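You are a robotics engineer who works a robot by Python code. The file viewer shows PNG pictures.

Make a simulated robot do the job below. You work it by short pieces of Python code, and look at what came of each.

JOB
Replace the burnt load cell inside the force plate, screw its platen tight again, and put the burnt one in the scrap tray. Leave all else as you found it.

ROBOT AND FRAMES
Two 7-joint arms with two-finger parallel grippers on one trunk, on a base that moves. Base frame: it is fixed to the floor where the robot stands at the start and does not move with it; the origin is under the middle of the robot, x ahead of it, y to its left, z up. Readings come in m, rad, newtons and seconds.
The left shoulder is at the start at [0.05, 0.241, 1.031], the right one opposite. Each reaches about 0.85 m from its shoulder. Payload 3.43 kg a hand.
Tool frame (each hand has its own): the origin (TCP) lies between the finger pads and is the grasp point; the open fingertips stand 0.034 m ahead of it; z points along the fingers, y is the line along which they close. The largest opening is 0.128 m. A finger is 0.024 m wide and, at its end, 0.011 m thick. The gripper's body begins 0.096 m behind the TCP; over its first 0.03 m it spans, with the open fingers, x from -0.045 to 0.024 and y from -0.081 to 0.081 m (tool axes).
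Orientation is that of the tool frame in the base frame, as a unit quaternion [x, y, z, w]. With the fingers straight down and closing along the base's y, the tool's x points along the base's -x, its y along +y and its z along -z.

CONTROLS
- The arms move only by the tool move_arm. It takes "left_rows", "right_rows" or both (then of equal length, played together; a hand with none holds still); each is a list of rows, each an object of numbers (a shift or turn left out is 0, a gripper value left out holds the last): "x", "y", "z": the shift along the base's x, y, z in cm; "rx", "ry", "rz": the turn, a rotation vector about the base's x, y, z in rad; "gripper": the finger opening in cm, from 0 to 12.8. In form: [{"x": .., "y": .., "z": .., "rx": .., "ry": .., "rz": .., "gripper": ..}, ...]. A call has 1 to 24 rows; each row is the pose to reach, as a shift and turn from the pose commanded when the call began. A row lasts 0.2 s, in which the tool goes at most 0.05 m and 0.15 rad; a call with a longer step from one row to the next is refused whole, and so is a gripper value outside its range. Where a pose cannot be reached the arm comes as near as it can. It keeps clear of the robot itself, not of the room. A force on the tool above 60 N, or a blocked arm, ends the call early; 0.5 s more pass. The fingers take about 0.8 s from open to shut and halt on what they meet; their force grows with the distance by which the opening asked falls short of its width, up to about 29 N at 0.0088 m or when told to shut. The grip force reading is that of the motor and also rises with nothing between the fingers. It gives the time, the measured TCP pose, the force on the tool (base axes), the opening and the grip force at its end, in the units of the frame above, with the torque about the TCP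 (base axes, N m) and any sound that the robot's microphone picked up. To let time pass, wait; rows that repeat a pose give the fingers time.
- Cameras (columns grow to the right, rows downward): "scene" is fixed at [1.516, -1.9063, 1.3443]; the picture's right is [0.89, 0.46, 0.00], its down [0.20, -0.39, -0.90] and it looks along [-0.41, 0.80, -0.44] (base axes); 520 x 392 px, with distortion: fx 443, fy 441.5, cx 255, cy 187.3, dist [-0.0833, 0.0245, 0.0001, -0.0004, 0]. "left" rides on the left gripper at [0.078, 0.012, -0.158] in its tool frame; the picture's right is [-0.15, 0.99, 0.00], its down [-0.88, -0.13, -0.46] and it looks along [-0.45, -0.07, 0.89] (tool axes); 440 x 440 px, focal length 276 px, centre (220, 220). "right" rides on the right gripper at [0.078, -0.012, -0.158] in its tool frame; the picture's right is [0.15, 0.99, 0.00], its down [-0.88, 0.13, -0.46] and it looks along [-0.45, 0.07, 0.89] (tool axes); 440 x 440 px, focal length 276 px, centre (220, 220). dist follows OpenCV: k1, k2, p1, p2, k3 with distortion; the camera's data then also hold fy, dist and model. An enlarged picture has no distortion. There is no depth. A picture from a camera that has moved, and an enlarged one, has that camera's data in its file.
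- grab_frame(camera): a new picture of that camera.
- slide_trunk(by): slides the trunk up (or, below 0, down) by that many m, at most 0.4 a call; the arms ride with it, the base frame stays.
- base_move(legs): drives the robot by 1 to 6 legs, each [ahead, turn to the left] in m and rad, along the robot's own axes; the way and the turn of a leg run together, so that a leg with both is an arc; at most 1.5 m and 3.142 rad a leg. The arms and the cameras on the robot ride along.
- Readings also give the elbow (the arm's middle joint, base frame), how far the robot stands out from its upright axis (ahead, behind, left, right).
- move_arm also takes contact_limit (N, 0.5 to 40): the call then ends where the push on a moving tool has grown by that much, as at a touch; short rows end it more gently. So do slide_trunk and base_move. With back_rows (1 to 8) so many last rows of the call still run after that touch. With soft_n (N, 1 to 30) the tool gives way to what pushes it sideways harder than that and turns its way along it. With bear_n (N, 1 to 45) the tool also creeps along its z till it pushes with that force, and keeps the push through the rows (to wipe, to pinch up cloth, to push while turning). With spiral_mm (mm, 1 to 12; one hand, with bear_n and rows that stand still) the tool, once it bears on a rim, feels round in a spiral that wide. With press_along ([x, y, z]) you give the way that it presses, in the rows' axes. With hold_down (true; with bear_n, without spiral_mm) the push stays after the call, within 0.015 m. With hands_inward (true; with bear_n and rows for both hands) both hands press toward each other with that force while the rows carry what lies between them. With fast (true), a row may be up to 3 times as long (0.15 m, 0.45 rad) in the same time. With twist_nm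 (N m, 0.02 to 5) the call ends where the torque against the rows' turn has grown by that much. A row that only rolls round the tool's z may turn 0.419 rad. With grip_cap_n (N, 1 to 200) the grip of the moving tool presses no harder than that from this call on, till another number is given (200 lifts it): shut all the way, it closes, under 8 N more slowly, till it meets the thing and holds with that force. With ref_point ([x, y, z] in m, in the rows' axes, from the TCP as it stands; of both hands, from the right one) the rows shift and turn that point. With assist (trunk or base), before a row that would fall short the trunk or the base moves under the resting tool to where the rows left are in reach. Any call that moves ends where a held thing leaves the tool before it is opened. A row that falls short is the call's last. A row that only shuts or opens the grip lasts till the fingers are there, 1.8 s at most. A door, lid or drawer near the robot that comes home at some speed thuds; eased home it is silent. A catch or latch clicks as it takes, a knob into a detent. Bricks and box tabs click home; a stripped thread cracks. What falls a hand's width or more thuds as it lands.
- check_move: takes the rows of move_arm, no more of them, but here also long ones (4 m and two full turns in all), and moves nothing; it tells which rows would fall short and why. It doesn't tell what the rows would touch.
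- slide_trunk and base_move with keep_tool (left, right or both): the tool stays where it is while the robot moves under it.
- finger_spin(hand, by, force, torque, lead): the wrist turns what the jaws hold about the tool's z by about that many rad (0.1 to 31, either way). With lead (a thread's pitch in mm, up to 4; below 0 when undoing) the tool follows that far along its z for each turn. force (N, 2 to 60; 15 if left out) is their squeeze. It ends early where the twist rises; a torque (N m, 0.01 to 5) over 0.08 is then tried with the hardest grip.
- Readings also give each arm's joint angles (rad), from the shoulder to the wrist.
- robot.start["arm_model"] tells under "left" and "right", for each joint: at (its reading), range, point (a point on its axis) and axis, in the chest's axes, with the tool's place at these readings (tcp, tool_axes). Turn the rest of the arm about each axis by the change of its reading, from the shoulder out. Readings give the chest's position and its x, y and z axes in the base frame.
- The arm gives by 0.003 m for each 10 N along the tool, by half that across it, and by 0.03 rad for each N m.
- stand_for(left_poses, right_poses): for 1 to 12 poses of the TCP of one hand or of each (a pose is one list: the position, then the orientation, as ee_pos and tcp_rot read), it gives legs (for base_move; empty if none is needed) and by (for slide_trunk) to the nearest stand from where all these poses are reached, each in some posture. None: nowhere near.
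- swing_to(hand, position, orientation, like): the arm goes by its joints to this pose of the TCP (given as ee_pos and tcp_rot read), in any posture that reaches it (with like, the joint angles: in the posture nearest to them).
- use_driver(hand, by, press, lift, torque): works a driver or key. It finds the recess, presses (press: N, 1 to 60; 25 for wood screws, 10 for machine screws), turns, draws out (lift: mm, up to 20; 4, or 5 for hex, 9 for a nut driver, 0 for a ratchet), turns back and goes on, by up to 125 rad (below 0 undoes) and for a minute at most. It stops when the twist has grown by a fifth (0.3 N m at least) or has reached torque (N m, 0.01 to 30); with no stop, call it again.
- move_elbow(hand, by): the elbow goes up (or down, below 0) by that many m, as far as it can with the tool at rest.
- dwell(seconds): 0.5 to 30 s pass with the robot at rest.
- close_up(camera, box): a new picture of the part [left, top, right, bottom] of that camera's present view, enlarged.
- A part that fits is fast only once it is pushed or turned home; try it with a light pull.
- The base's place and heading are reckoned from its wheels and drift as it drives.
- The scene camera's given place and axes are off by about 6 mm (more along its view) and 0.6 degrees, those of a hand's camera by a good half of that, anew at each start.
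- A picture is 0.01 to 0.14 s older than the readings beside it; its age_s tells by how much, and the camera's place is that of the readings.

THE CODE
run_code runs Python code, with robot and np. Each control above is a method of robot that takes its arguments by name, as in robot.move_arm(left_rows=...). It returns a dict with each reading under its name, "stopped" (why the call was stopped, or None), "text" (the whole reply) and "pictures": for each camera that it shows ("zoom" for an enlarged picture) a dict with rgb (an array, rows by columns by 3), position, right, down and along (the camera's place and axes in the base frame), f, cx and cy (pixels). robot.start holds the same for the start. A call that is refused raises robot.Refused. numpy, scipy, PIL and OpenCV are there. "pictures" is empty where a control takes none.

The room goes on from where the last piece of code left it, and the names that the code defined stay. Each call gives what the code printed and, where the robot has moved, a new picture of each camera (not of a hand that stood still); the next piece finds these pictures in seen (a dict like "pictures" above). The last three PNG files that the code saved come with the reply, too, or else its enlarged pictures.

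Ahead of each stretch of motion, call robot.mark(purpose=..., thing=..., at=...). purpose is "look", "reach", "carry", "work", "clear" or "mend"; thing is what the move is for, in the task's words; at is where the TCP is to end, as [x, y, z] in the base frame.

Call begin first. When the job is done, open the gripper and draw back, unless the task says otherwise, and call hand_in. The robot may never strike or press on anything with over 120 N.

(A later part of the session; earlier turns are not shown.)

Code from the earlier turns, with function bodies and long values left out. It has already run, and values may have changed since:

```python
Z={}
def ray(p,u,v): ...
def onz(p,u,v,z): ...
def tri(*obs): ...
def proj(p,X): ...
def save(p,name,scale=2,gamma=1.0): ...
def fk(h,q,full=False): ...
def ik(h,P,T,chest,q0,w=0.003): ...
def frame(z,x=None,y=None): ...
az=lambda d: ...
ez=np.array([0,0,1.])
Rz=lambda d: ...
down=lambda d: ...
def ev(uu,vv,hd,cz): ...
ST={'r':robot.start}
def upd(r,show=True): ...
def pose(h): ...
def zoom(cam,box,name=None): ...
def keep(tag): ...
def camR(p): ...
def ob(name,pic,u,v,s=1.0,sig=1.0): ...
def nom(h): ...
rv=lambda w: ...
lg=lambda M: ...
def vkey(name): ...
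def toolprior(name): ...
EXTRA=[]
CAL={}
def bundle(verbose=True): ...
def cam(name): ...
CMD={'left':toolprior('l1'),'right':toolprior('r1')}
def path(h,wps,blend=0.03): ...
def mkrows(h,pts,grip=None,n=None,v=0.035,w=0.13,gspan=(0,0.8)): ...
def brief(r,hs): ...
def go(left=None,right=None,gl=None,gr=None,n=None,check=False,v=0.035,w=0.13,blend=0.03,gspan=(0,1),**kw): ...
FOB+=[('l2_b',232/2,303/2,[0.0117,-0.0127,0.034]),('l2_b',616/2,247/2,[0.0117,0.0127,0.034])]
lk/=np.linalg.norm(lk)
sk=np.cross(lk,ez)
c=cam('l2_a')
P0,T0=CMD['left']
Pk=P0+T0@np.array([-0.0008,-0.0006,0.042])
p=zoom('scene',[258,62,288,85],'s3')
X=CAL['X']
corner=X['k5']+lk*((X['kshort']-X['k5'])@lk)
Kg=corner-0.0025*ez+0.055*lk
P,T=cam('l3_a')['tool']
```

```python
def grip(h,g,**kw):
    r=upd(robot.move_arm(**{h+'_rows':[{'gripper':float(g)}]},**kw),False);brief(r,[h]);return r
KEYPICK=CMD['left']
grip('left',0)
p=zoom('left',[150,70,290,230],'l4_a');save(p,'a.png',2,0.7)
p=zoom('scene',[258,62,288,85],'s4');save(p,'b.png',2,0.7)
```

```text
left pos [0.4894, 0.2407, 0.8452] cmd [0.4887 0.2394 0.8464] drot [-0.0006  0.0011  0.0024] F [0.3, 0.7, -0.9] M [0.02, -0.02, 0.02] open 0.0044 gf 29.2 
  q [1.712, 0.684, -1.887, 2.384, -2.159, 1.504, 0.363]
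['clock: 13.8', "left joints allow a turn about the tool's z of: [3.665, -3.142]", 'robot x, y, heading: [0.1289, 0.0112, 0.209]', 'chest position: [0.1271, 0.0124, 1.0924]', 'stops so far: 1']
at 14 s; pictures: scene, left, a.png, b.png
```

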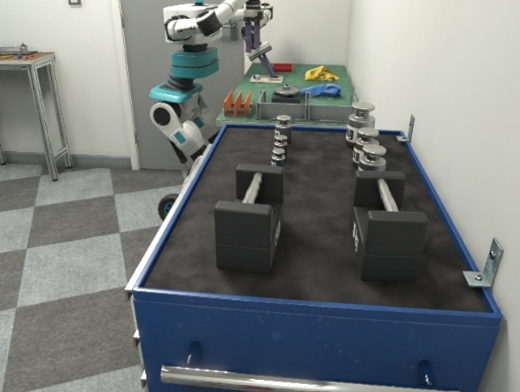

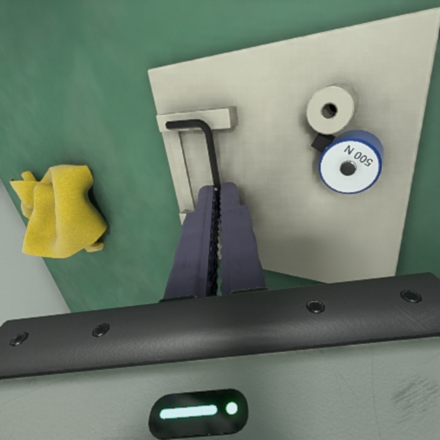

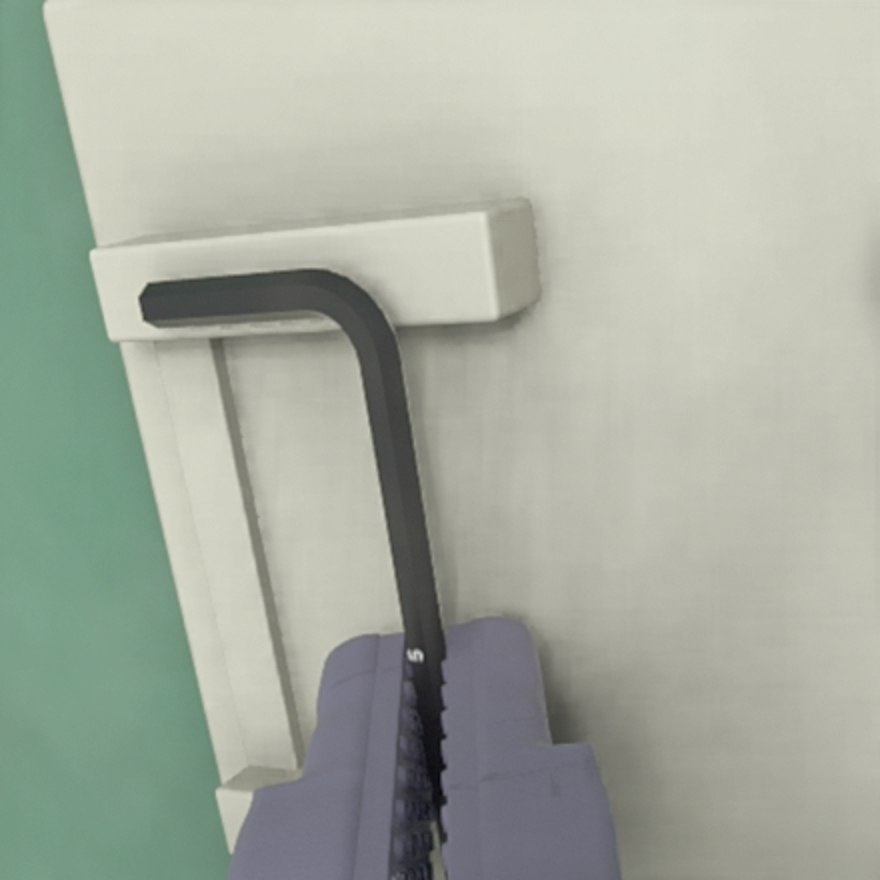

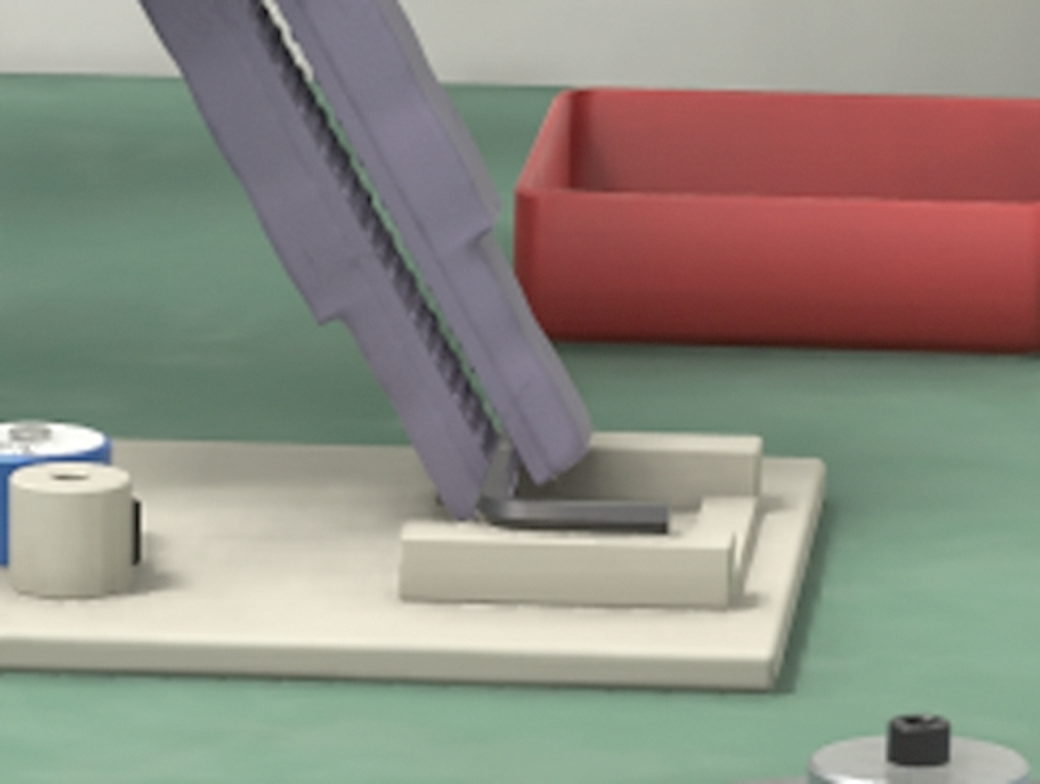

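```python
KT=np.array([0.0567,-0.0283,0.0425]);KS=np.array([0,-0.866,0.5]);KL=np.array([-1.,0,0])
def keypose(tip,a):
    l=az(a-90);Wk=np.c_[-ez,l,np.cross(-ez,l)];s=KS/np.linalg.norm(KS);ll=KL-s*(KL@s);ll/=np.linalg.norm(ll)
    T=Wk@np.c_[s,ll,np.cross(s,ll)].T
    return np.array(tip)-T@KT,T
def hull(P,T,op=0.128):
    pts=[[x,y,z] for x in(-.012,.012) for y in(-op/2-.015,op/2+.015) for z in(0.034,0,-0.03,-0.06,-0.09)]
    pts+=[[x,y,z] for x in(-.045,.024) for y in np.linspace(-.081,.081,5) for z in(-0.096,-0.126,-0.16)]
    pts+=[[x,y,z] for x in(.05,.105) for y in(-.04,.04) for z in(-0.14,-0.19)]+[[x,y,z] for x in(-.05,.05) for y in(-.05,.05) for z in(-0.2,-0.28)]
    return P+np.array(pts)@T.T
def rowposes(h,rows):
    P,T=CMD[h];return [(P+np.array([r['x'],r['y'],r['z']])/100,rv([r['rx'],r['ry'],r['rz']])@T) for r in rows]
c=cam('r1_plate');pR=onz(c,199/2,433/2,X['pinL'][2]);ctr=(pR+X['pinL']+X['pinB'])/3
o,d=ray(cam('r1_screw'),411/2,481/2);SC=o+d*((ctr-o)[:2]@d[:2])/(d[:2]@d[:2]);print(ctr,SC)
P0,T0=CMD['left'];P1,T1=keypose(SC+0.012*ez,-71.7)
mid=lambda A,B,t:rv(t*lg(B@A.T))@A
wl=[(P0+0.06*ez,mid(T0,T1,0.02)),(P1+[-0.02,0.04,0.03],mid(T0,T1,0.93)),(P1,T1)]
wr=[([0.68,-0.27,0.98],down(10))]
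rl=mkrows('left',path('left',wl),n=24);rr=mkrows('right',path('right',wr),n=24)
for (P,T),(Q,U) in zip(rowposes('left',rl),rowposes('right',rr)):
    A=hull(P,T,0.005);B=hull(Q,U);print(P,'tip',P+T@KT,'low',A[A[:,2].argmin()],'gap %.3f'%np.linalg.norm(A[:,None]-B[None],axis=2).min())
go(left=wl,right=wr,gr=3,n=24,check=True)
```

```text
[ 0.7321 -0.1008  0.8503] [ 0.7321 -0.1008  0.8714]
[0.4887 0.2394 0.8512] tip [0.5518 0.2029 0.8285] low [0.486  0.2511 0.8129] gap 0.146
[0.4887 0.2394 0.8655] tip [0.5519 0.2031 0.8429] low [0.4858 0.2508 0.8272] gap 0.152
[0.4895 0.2379 0.8891] tip [0.553  0.2022 0.8667] low [0.4861 0.2486 0.8507] gap 0.161
[0.497  0.2241 0.9075] tip [0.5618 0.1903 0.8853] low [0.4918 0.2317 0.8685] gap 0.158
[0.5061 0.2076 0.912 ] tip [0.572  0.1759 0.89  ] low [0.4991 0.2117 0.8728] gap 0.149
[0.5153 0.1908 0.915 ] tip [0.5822 0.1615 0.8929] low [0.5067 0.1914 0.8759] gap 0.143
[0.5245 0.1741 0.918 ] tip [0.5922 0.147  0.8956] low [0.5144 0.171  0.8793] gap 0.140
[0.5336 0.1573 0.921 ] tip [0.6021 0.1326 0.8981] low [0.5225 0.1506 0.8831] gap 0.140
[0.5428 0.1406 0.924 ] tip [0.6118 0.1182 0.9004] low [0.5308 0.1302 0.8872] gap 0.142
[0.552  0.1239 0.9269] tip [0.6214 0.1037 0.9024] low [0.5611 0.1373 0.8903] gap 0.146
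[0.5612 0.1071 0.9299] tip [0.6308 0.0892 0.9043] low [0.5681 0.1181 0.892 ] gap 0.149
[0.5704 0.0904 0.9329] tip [0.64   0.0746 0.906 ] low [0.5753 0.0987 0.894 ] gap 0.153
[0.5795 0.0737 0.9359] tip [0.649  0.0599 0.9076] low [0.5826 0.0791 0.8963] gap 0.156
[0.5887 0.0569 0.9389] tip [0.6579 0.045  0.909 ] low [0.5901 0.0593 0.8989] gap 0.151
[0.5979 0.0402 0.9418] tip [0.6666 0.03   0.9102] low [0.5977 0.0394 0.9018] gap 0.140
[0.6071 0.0234 0.9448] tip [0.6751 0.0149 0.9114] low [0.6055 0.0195 0.905 ] gap 0.128
[0.6162 0.0067 0.9478] tip [ 0.6835 -0.0005  0.9125] low [ 0.6135 -0.0005  0.9085] gap 0.118
[ 0.6254 -0.01    0.9508] tip [ 0.6917 -0.0161  0.9135] low [ 0.6218 -0.0205  0.9123] gap 0.108
[ 0.6346 -0.0268  0.9538] tip [ 0.6998 -0.0319  0.9144] low [ 0.6303 -0.0405  0.9164] gap 0.098
[ 0.644  -0.0441  0.9556] tip [ 0.708  -0.0485  0.9142] low [ 0.6393 -0.061   0.9196] gap 0.089
[ 0.6548 -0.0644  0.9514] tip [ 0.7174 -0.0684  0.908 ] low [ 0.6498 -0.0844  0.917 ] gap 0.075
[ 0.6641 -0.0829  0.9398] tip [ 0.7258 -0.0867  0.895 ] low [ 0.6591 -0.1049  0.9067] gap 0.063
[ 0.6694 -0.0935  0.9318] tip [ 0.7305 -0.0972  0.8863] low [ 0.6645 -0.1166  0.8994] gap 0.058
[ 0.6712 -0.0971  0.9291] tip [ 0.7321 -0.1008  0.8834] low [ 0.6663 -0.1205  0.897 ] gap 0.057
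CHECK 24 every row is in reach
at 14 s; pictures: scene
```

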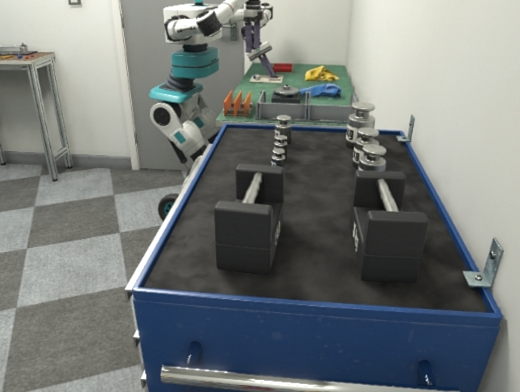

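```python
robot.mark(purpose='carry',thing='hex key to the platen screw',at=P1.tolist())
go(left=wl,right=wr,gr=3,n=24)
def zat(h,Xw,size,name):
    p=robot.grab_frame(camera=h)['pictures'][h]
    if h!='scene':
        p['tcp']=pose(h);Z[h[0]+'_tmp']=p;p=cam(h[0]+'_tmp')
    c=proj(p,Xw);c=np.clip(c,size/2,440-size/2)
    return zoom(h,[c[0]-size/2,c[1]-size/2,c[0]+size/2,c[1]+size/2],name)
save(zat('left',SC+0.012*ez,74,'l5_a'),'a.png',2,0.6)
save(zat('right',SC+0.018*ez,74,'r5_a'),'b.png',2,0.6)
a=zat('left',ctr,150,'l5_b');b=zat('right',ctr,130,'r5_b');save(np.hstack([a['rgb'],b['rgb']]),'c.png',1.5,0.8)
```

```text
left pos [0.6699, -0.0973, 0.9281] cmd [ 0.6712 -0.0971  0.9291] drot [-0.0025 -0.0055  0.0013] F [-0.1, 0.7, -0.8] M [-0.01, -0.02, -0.01] open 0.0044 gf 29.4 
  q [1.323, 0.098, -1.377, 1.304, -1.452, 0.67, 1.1]
right pos [0.6803, -0.2708, 0.9784] cmd [ 0.68 -0.27  0.98] drot [-0.0062  0.0015  0.0017] F [-0.7, -0.6, 0.4] M [0.03, 0.02, 0.04] open 0.0296 gf 0.1 
  q [1.803, 1.051, -1.522, 1.492, -1.477, 1.833, -2.655]
['clock: 18.9', "left joints allow a turn about the tool's z of: [4.014, -1.92]", "right joints allow a turn about the tool's z of: [5.585, -0.349]", 'robot x, y, heading: [0.1289, 0.0112, 0.209]', 'chest position: [0.1255, 0.0132, 1.0953]', 'stops so far: 1']
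at 19 s; pictures: scene, right, left, a.png, b.png, c.png
```

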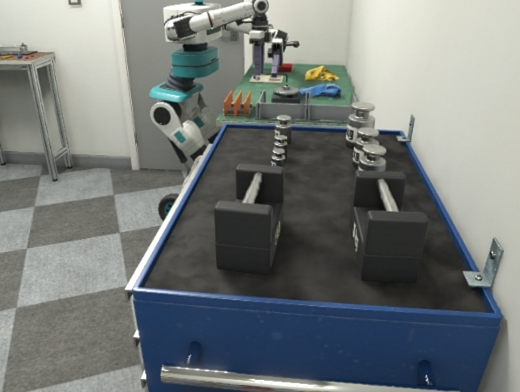

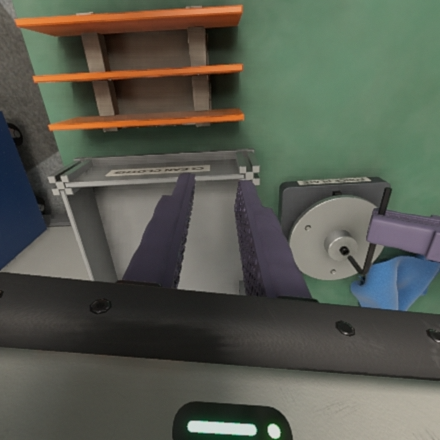

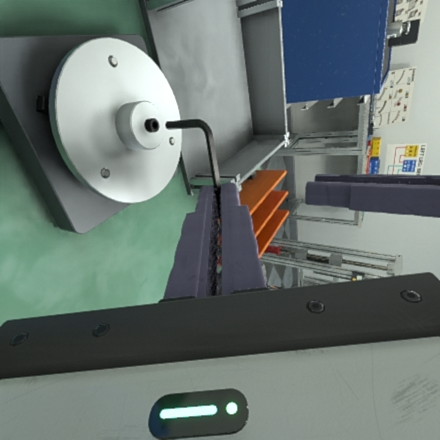

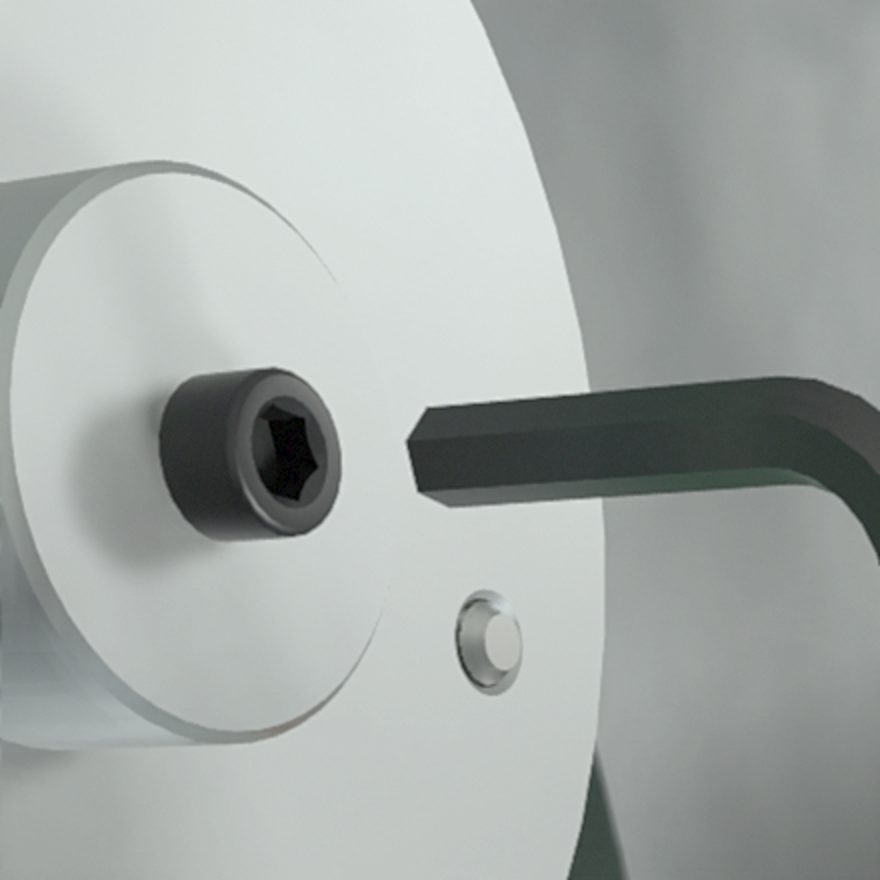

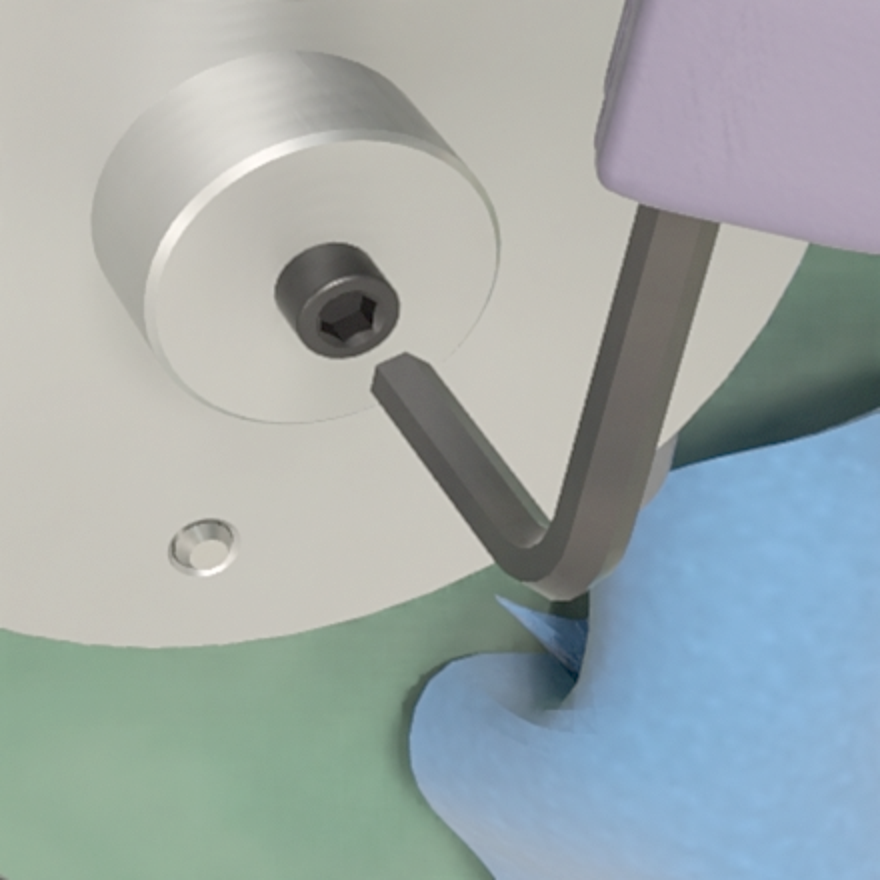

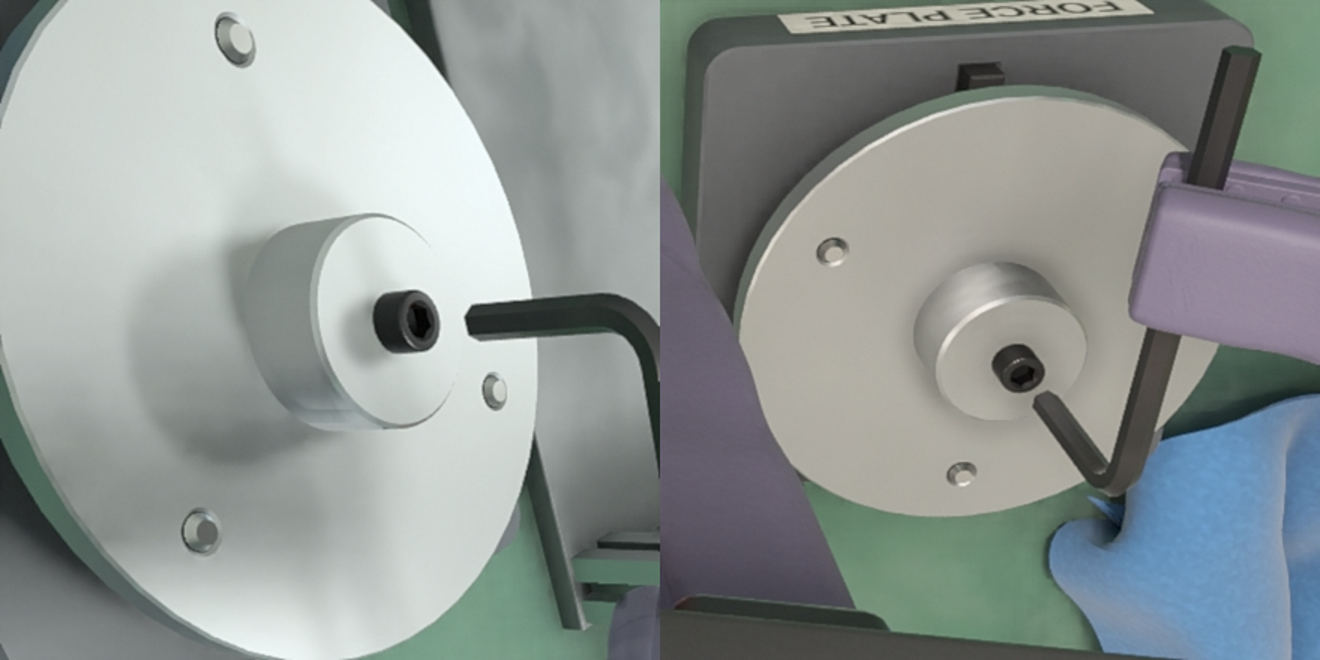

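```python
keep('5')
ob('pinB','l5_b',236,39,1.5);ob('pinL','l5_b',201,532,1.5);ob('pinR','l5_a',489,642,2);ob('pinB','r5_a',204,547,2);ob('pinR','r5_b',172,251,1.5);ob('pinR','r1_plate',199,431,2)
ob('screw','l5_a',289,452,2);ob('screw','r5_a',348,317,2);ob('screw','r1_screw',411,481,2,2)
ob('tip5','l5_a',438.5,457,2);ob('tip5','r5_a',399.5,377,2)
EXTRA.append(lambda D:np.r_[(D['pinL'][2]-D['pinR'][2])/0.0002,((D['pinL']+D['pinR']+D['pinB'])/3-D['screw'])[:2]/0.0003])
bundle(['pinB','pinL','pinR','screw','tip5','holder']);X=CAL['X']
cl,cr=cam('l5_a'),cam('r5_a')
tip,e=tri((cl,438.5/2,457/2),(cr,399.5/2,377/2));sc,e2=tri((cl,289/2,452/2),(cr,348/2,317/2));print('tip-screw',tip-sc,e,e2)
P,T=cl['tool'];print('tip in tool',T.T@(tip-P),KT)
def hexang(c,pts,ctrpx,z):
    m=onz(c,ctrpx[0]/2,ctrpx[1]/2,z);vs=[onz(c,a/2,b/2,z) for a,b in pts]
    return [(round(float(np.degrees(np.arctan2(*(a-m)[1::-1]))%60),1),round(float(np.linalg.norm(a-m)*1000),2)) for a in vs]
print('socket L',hexang(cl,[(274,405),(305,419),(318,466),(299,500)],(286.5,452.5),sc[2]))
print('socket R',hexang(cr,[(318,325),(345,342),(372,327),(376,305),(352,290)],(347,315),sc[2]))
print('key L',hexang(cl,[(428,408),(407,441),(417,491),(449,506)],(438.5,457),tip[2]))
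print('key R',hexang(cr,[(371,390),(377,366),(405,353),(428,364)],(399.5,377),tip[2]))
def line3(c1,a,b,c2,d,e):
    n1=np.cross(ray(c1,a[0]/2,a[1]/2)[1],ray(c1,b[0]/2,b[1]/2)[1]);n2=np.cross(ray(c2,d[0]/2,d[1]/2)[1],ray(c2,e[0]/2,e[1]/2)[1])
    t=np.cross(n1,n2);return t/np.linalg.norm(t)
print('short leg dir',line3(cl,(438.5,457),(775,430.5),cr,(399.5,377),(520,536)))
```

```text
cost 17.1 mounts [ 0.0005 -0.0005 -0.0016  0.0052 -0.0023  0.0022 -0.001 ] [0.0022 0.0026 0.0068 0.0004 0.004  0.0154 0.003 ] odo [ 0.0009 -0.0004 -0.0027]
holder [0.451  0.1649 0.8289] [0.0004 0.0004 0.0008]
pinL [ 0.6983 -0.0734  0.8493] [0.0004 0.0004 0.0006]
pinB [ 0.7733 -0.0855  0.8493] [0.0005 0.0005 0.0006]
pinR [ 0.7255 -0.1445  0.8492] [0.0004 0.0005 0.0006]
screw [ 0.7323 -0.1012  0.871 ] [0.0004 0.0005 0.0005]
tip5 [ 0.7313 -0.1016  0.8824] [0.0004 0.0005 0.0005]
big [] fing [0.1 0.4 0.4 1.2 0.3 0.4 0.3 0.5 0.3 0.1]
tip-screw [-0.0009 -0.0005  0.0114] [0.0, 0.0] [0.0, 0.0]
tip in tool [ 0.0567 -0.0283  0.0425] [ 0.0567 -0.0283  0.0425]
socket L [(19.5, 2.76), (22.1, 2.73), (20.5, 2.71), (19.5, 2.79)]
socket R [(11.7, 2.77), (25.9, 3.1), (20.6, 3.0), (11.7, 2.76), (19.9, 2.82)]
key L [(17.1, 2.75), (18.5, 2.74), (17.8, 2.89), (17.1, 2.79)]
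key R [(19.4, 2.73), (20.1, 2.63), (19.0, 2.64), (19.4, 2.72)]
short leg dir [-0.0078  0.0032  1.    ]
at 19 s; pictures: none, as the robot has not moved
```

```python
def about(PT,c,w,d=(0,0,0)):
    P,T=PT;Rw=rv(w);return (np.array(c)+Rw@(P-c)+np.array(d),Rw@T)
ktip=lambda:CMD['left'][0]+CMD['left'][1]@KT
tg=about(CMD['left'],ktip(),[0.003,0.006,np.radians(1.7)],[0.0009,0.0005,-0.0102])
robot.mark(purpose='work',thing='platen screw: set the key in and loosen it',at=(tg[0]-0.005*ez).tolist())
go(left=[tg],n=4)
save(zat('left',sc+0.005*ez,50,'l6_a'),'a.png',2,0.5)
save(zat('right',sc+0.005*ez,36,'r6_a'),'b.png',2,0.5)
```

```text
left pos [0.6708, -0.0979, 0.9183] cmd [ 0.6723 -0.0985  0.9193] drot [-0.0021 -0.0003 -0.002 ] F [-1.0, 0.3, 0.0] M [-0.01, 0.03, -0.03] open 0.0044 gf 28.4 
  q [1.319, 0.096, -1.401, 1.309, -1.485, 0.644, 1.152]
['clock: 20.0', "left joints allow a turn about the tool's z of: [4.014, -1.92]", 'robot x, y, heading: [0.1289, 0.0112, 0.209]', 'chest position: [0.1256, 0.0132, 1.0953]', 'stops so far: 1']
at 20 s; pictures: scene, left, a.png, b.png
```

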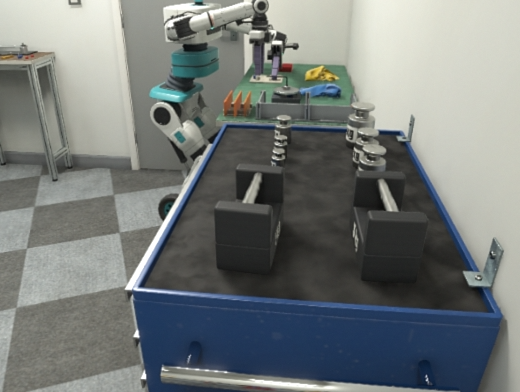

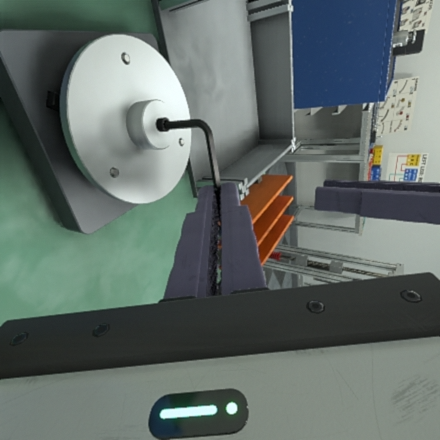

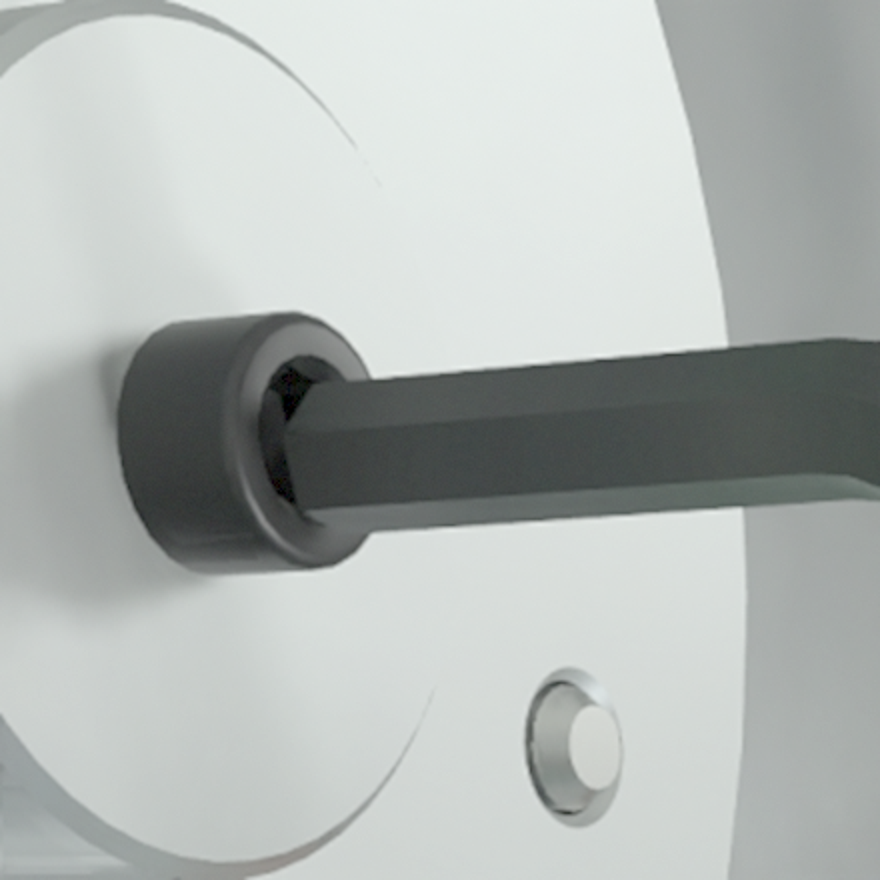

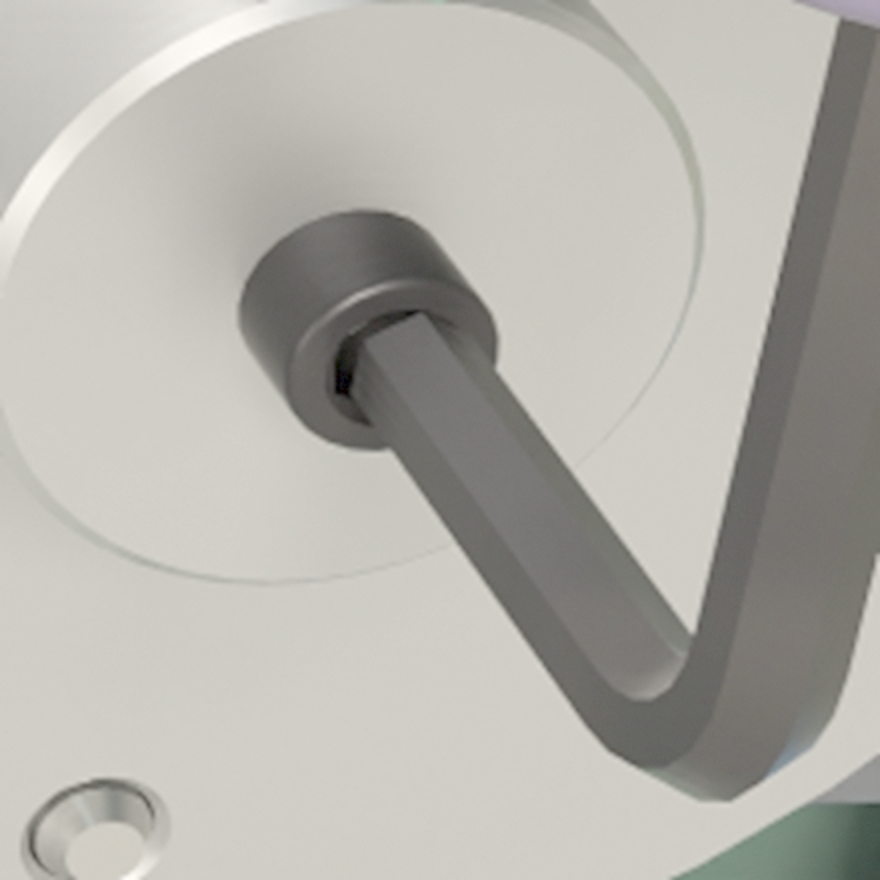

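```python
cl,cr=cam('l6_a'),cam('r6_a')
def remap(a,b,u,v):
    pa,pb=Z[a],Z[b];return (2*(pb['cx']+(u/2-pa['cx'])*pb['f']/pa['f']),2*(pb['cy']+(v/2-pa['cy'])*pb['f']/pa['f']))
print(remap('l5_a','l6_a',438.5,457),remap('r5_a','r6_a',348,317))
tip,e=tri((cl,331.5/2,458/2),(cr,410.5/2,358.5/2));sc6,e2=tri((cl,309/2,440/2),(cr,392/2,364/2));print('tip-screw',tip-sc6,e,e2,sc6)
```

```text
(332.16113513184337, 458.10506059314275) (392.68779002496785, 365.6612630168687)
tip-screw [-0.0009 -0.0001  0.0011] [0.0003, 0.0003] [0.0001, 0.0001] [ 0.7325 -0.1006  0.8696]
at 20 s; pictures: none, as the robot has not moved
```

```python
def steps(h,ds,**kw):
    """rows given as [(dx,dy,dz[,rx,ry,rz])] in m / rad from the commanded pose"""
    rows=[dict(zip(('x','y','z','rx','ry','rz'),[float(a)*(100 if i<3 else 1) for i,a in enumerate(d)])) for d in ds]
    r=upd(robot.move_arm(**{h+'_rows':rows},**kw),False);P,T=CMD[h];d=np.r_[ds[-1],0,0,0][:6]
    CMD[h]=pose(h) if (r['stopped'] or 'bear_n' in kw or 'soft_n' in kw) else (P+d[:3],rv(d[3:])@T)
    brief(r,[h]);return r
steps('left',[(0.0008,0.0001,z) for z in (0,-0.0004,-0.001,-0.0016,-0.0022,-0.0028,-0.0034,-0.004,-0.0046,-0.0052,-0.0058)],contact_limit=3)
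save(zat('left',sc+0.005*ez,50,'l7_a'),'a.png',2,0.5)
save(zat('right',sc+0.005*ez,36,'r7_a'),'b.png',2,0.5)
```

```text
left pos [0.6723, -0.0982, 0.9157] cmd [ 0.6723 -0.0982  0.9157] drot [0. 0. 0.] F [-0.4, -0.6, 1.4] M [-0.03, -0.05, -0.04] open 0.0044 gf 28.7 
  q [1.312, 0.096, -1.4, 1.304, -1.482, 0.644, 1.138]
['clock: 22.6', "left joints allow a turn about the tool's z of: [4.014, -1.92]", 'robot x, y, heading: [0.1289, 0.0112, 0.209]', 'chest position: [0.1254, 0.0132, 1.0953]', 'stops so far: 1', "stopped in row 10 (left hand): the force on the tool changed by as much as was asked; the commanded pose now lies on the row's line, as far along as the tool got"]
at 23 s; pictures: scene, a.png, b.png
```

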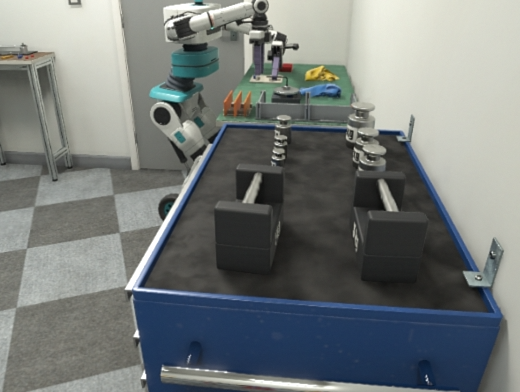

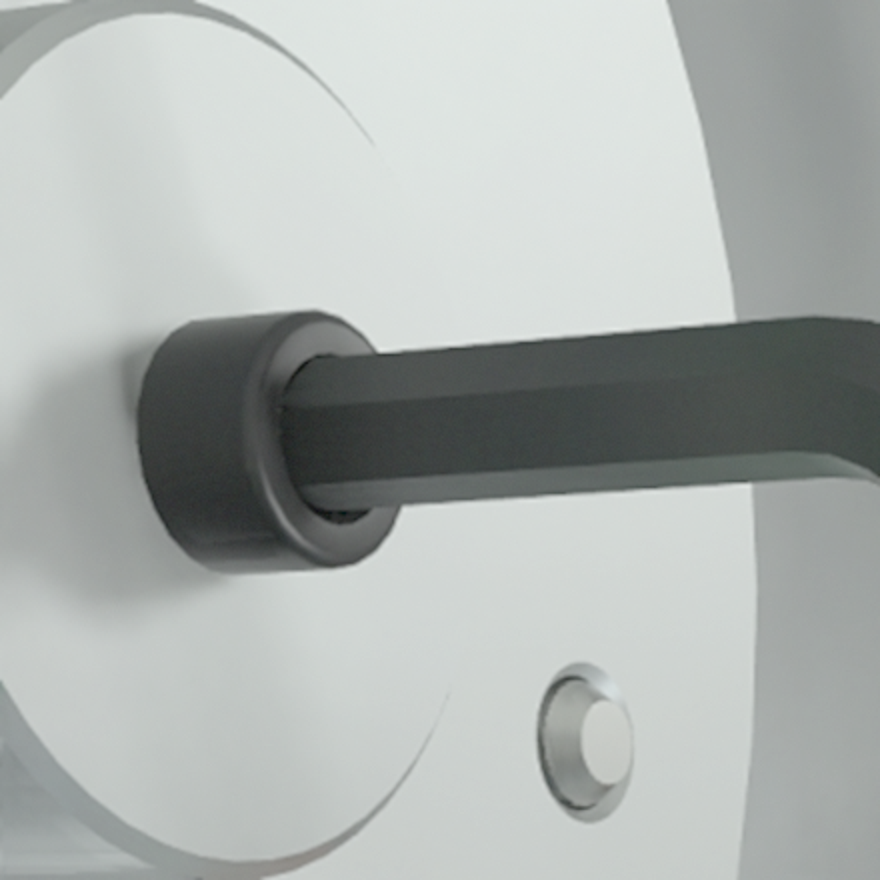

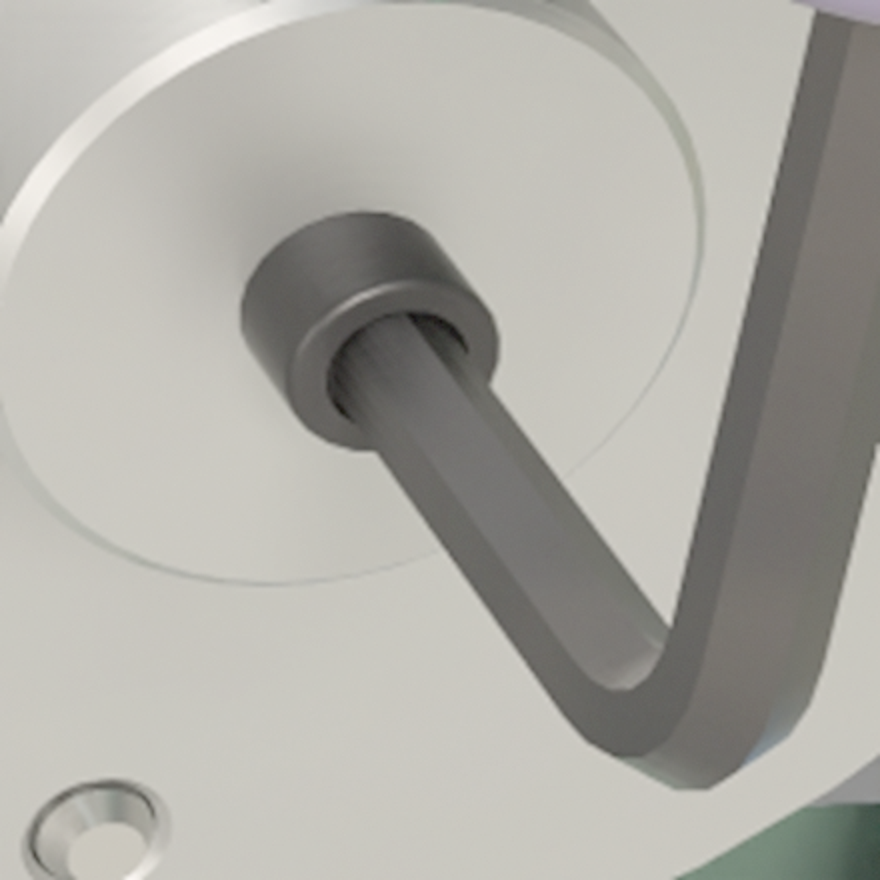

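```python
cl,cr=cam('l7_a'),cam('r7_a')
tl=remap('l5_a','l7_a',438.5,457);print(tl,remap('l6_a','l7_a',835,338))
tip,e=tri((cl,tl[0]/2,tl[1]/2),(cr,(410.5-24)/2,(358.5-10)/2));sc7,e2=tri((cl,332/2,438/2),(cr,394/2,365/2));print('tip-screw',tip-sc7,e,e2,sc7)
c=cam('r1_screw');a=onz(c,418/2,526/2,0.871)
print([(h,onz(c,430/2,487/2,0.871-h)-a) for h in (0.002,0.003,0.004)])
print(Z['l6_a']['position'],Z['l7_a']['position'])
```

```text
(307.3611351318434, 436.9050605931425) (810.2, 316.7999999999995)
tip-screw [-0.      0.0001 -0.0012] [0.0005, 0.0005] [0.0004, 0.0004] [ 0.7323 -0.1011  0.8704]
[(0.002, array([-0.0009,  0.    , -0.002 ])), (0.003, array([-0.0002,  0.0001, -0.003 ])), (0.004, array([ 0.0006,  0.0001, -0.004 ]))]
[0.7004 0.0525 1.0066] [0.7011 0.0515 1.0052]
at 23 s; pictures: none, as the robot has not moved
```

```python
def keyrows(seq):
    """seq of (deg about the screw axis, dz[,dx,dy])"""
    P,T=CMD['left'];c=ktip();out=[]
    for s in seq:
        s=list(s)+[0,0];w=[0,0,np.radians(s[0])];Q,_=about((P,T),c,w,[s[2],s[3],s[1]]);out.append(np.r_[Q-P,w])
    return out
steps('left',keyrows([(-1,-0.0006),(-2,-0.0012),(-1,-0.0018),(0.5,-0.0023),(2,-0.0028),(2,-0.0028),(2,-0.0028)]))
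save(zat('left',sc+0.005*ez,50,'l8_a'),'a.png',2,0.5)
save(zat('right',sc+0.005*ez,36,'r8_a'),'b.png',2,0.5)
```

```text
left pos [0.6711, -0.0995, 0.914] cmd [ 0.6723 -0.1003  0.9129] drot [ 0.0021 -0.0075  0.0003] F [-0.5, -1.0, 1.1] M [-0.08, -0.14, -0.1] open 0.0044 gf 28.7 
  q [1.325, 0.103, -1.435, 1.337, -1.548, 0.597, 1.239]
['clock: 24.0', "left joints allow a turn about the tool's z of: [4.189, -1.745]", 'robot x, y, heading: [0.129, 0.0112, 0.209]', 'chest position: [0.1255, 0.0131, 1.0953]', 'stops so far: 1']
at 24 s; pictures: scene, a.png, b.png
```

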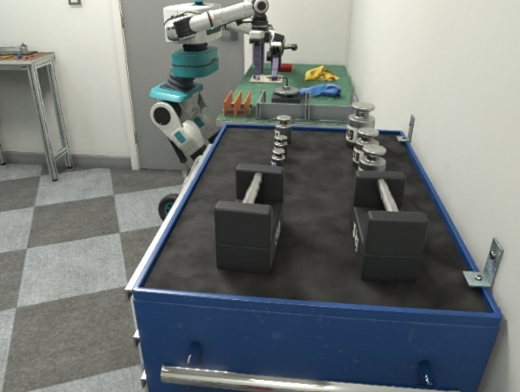

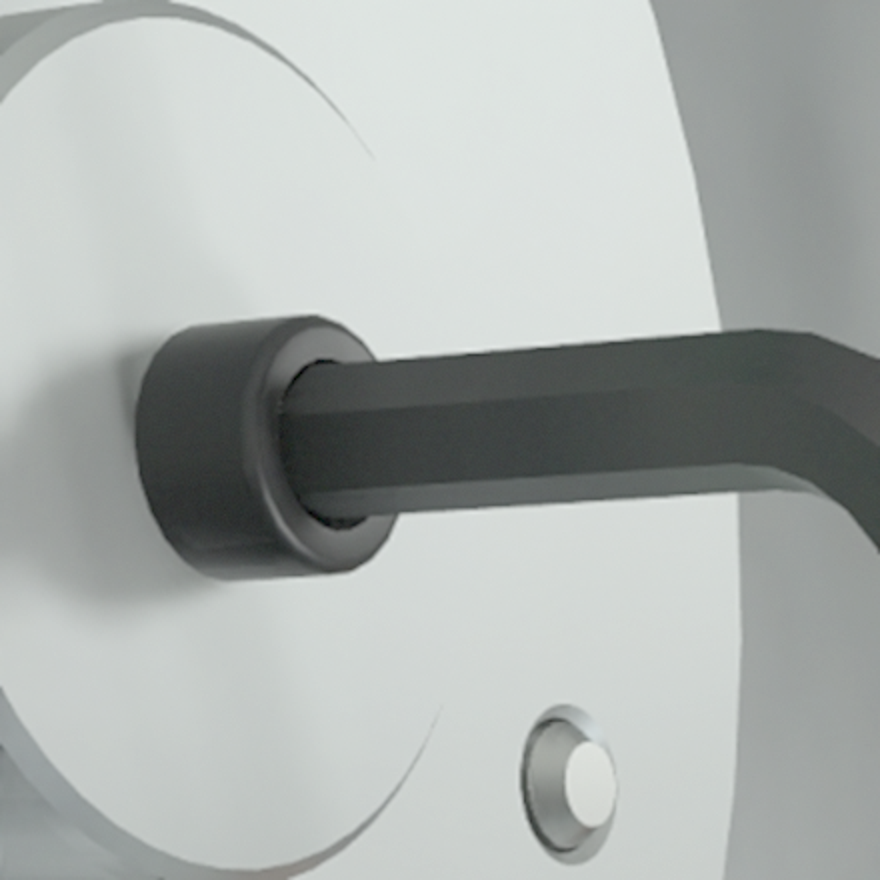

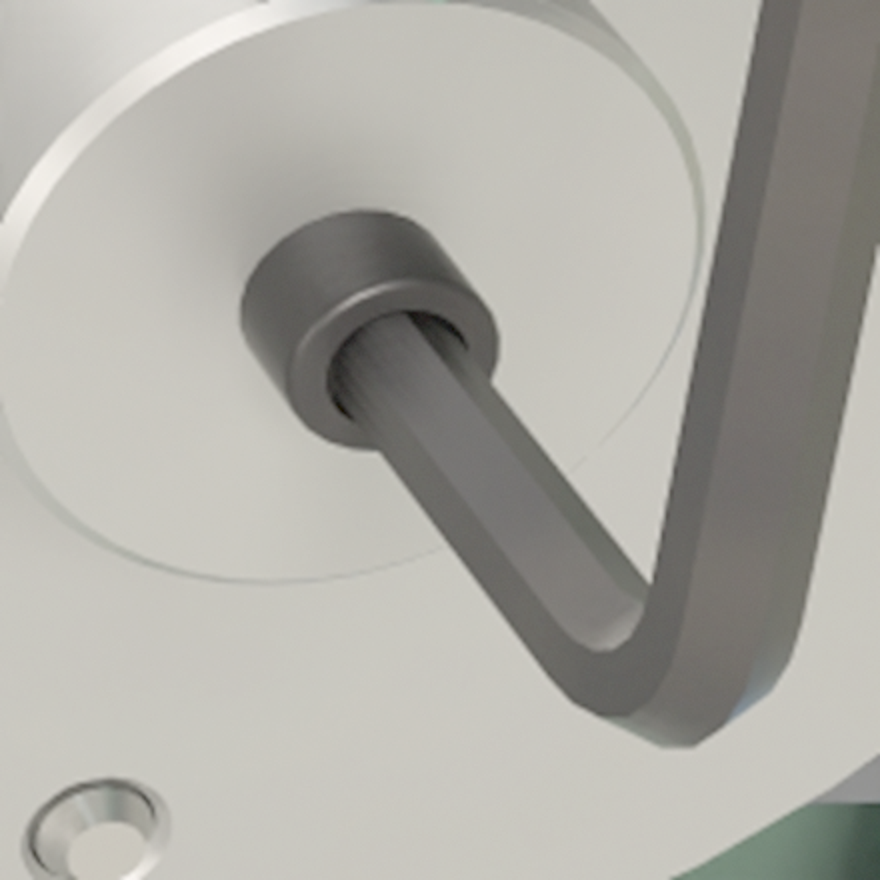

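```python
def torque():
    r=ST['r'];P,T=pose('left');F=np.array(r['left_force']);M=np.array(r['left_ft_torque'])
    return M+np.cross(-(T@KT),F)
def keyaz():
    l=pose('left')[1]@KL;return (np.degrees(np.arctan2(l[1],l[0]))+90+180)%360-180
steps('left',keyrows([(1,0),(2.5,0),(4,0),(5.5,0),(7,0),(8,0)]))
print('torque',torque(),'az',keyaz())
save(zat('left',sc+0.015*ez,110,'l9_a'),'a.png',2,0.5)
save(zat('right',sc+0.005*ez,130,'r9_a'),'b.png',2,0.6)
```

```text
left pos [0.6723, -0.109, 0.9146] cmd [ 0.6728 -0.1088  0.9129] drot [ 0.0027 -0.0025  0.0001] F [-2.9, -1.1, 1.6] M [-0.08, 0.05, -0.15] open 0.0044 gf 29.0 
  q [1.368, 0.093, -1.515, 1.419, -1.883, 0.532, 1.703]
['clock: 25.5', "left joints allow a turn about the tool's z of: [6.283, -1.745]", 'robot x, y, heading: [0.1289, 0.0112, 0.209]', 'chest position: [0.1251, 0.013, 1.0953]', 'stops so far: 1']
torque [-0.043   0.013  -0.1084] az -60.15994679514205
at 25 s; pictures: scene, left, a.png, b.png
```

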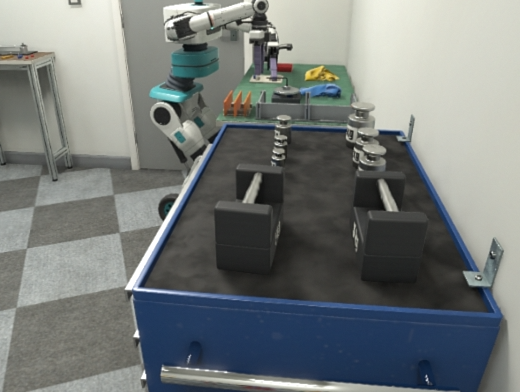

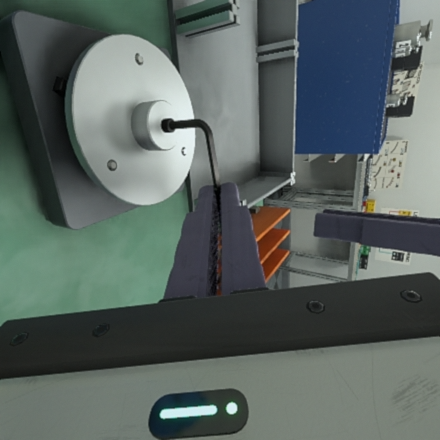

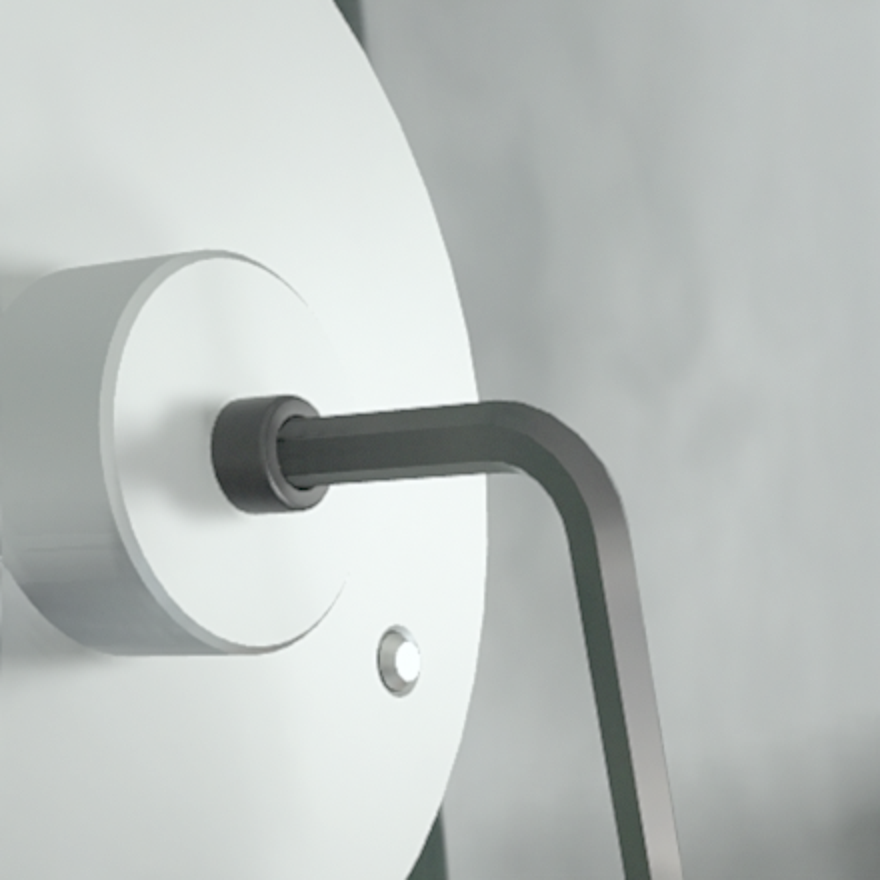

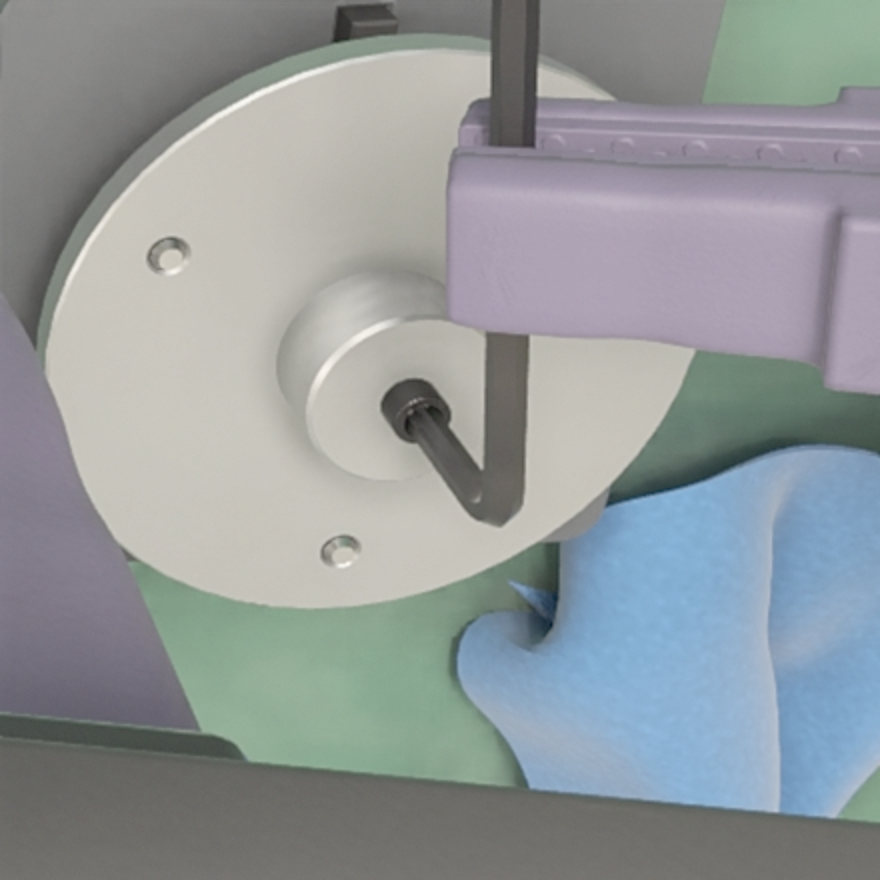

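```python
def ckrows(ds):
    return robot.check_move(left_rows=[dict(zip(('x','y','z','rx','ry','rz'),[float(a)*(100 if i<3 else 1) for i,a in enumerate(d)])) for d in ds])['text']
print(ckrows(keyrows([(a,0) for a in range(2,49,2)])))
steps('left',keyrows([(1,0),(3,0),(5,0),(7,0),(9,0),(10,0)]))
print('torque',torque(),'az',keyaz())
save(zat('left',sc+0.015*ez,110,'l10_a'),'a.png',2,0.5)
```

```text
left hand would fall short: row 22, 23, 24 (row 22: the arm would meet the robot's body; short by 0.004 m and 0.052 rad; no clear posture reaches the last pose from here; it does with the tool turned by [-0.122, -0.157, -0.157] rad about the base axes; with assist the robot looks for a place from which the rows are in reach)
left pos [0.6734, -0.119, 0.9141] cmd [ 0.6752 -0.1191  0.9129] drot [ 0.0032 -0.0028  0.0005] F [-2.2, -1.8, 1.4] M [-0.03, 0.0, -0.07] open 0.0044 gf 29.1 
  q [1.33, 0.04, -1.489, 1.482, -2.314, 0.66, 2.157]
['clock: 26.9', "left joints allow a turn about the tool's z of: [6.283, -1.396]", 'robot x, y, heading: [0.1289, 0.0112, 0.209]', 'chest position: [0.126, 0.0126, 1.0956]', 'stops so far: 1']
torque [ 0.0263 -0.02   -0.0074] az -50.13650684386798
at 27 s; pictures: scene, left, a.png
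```

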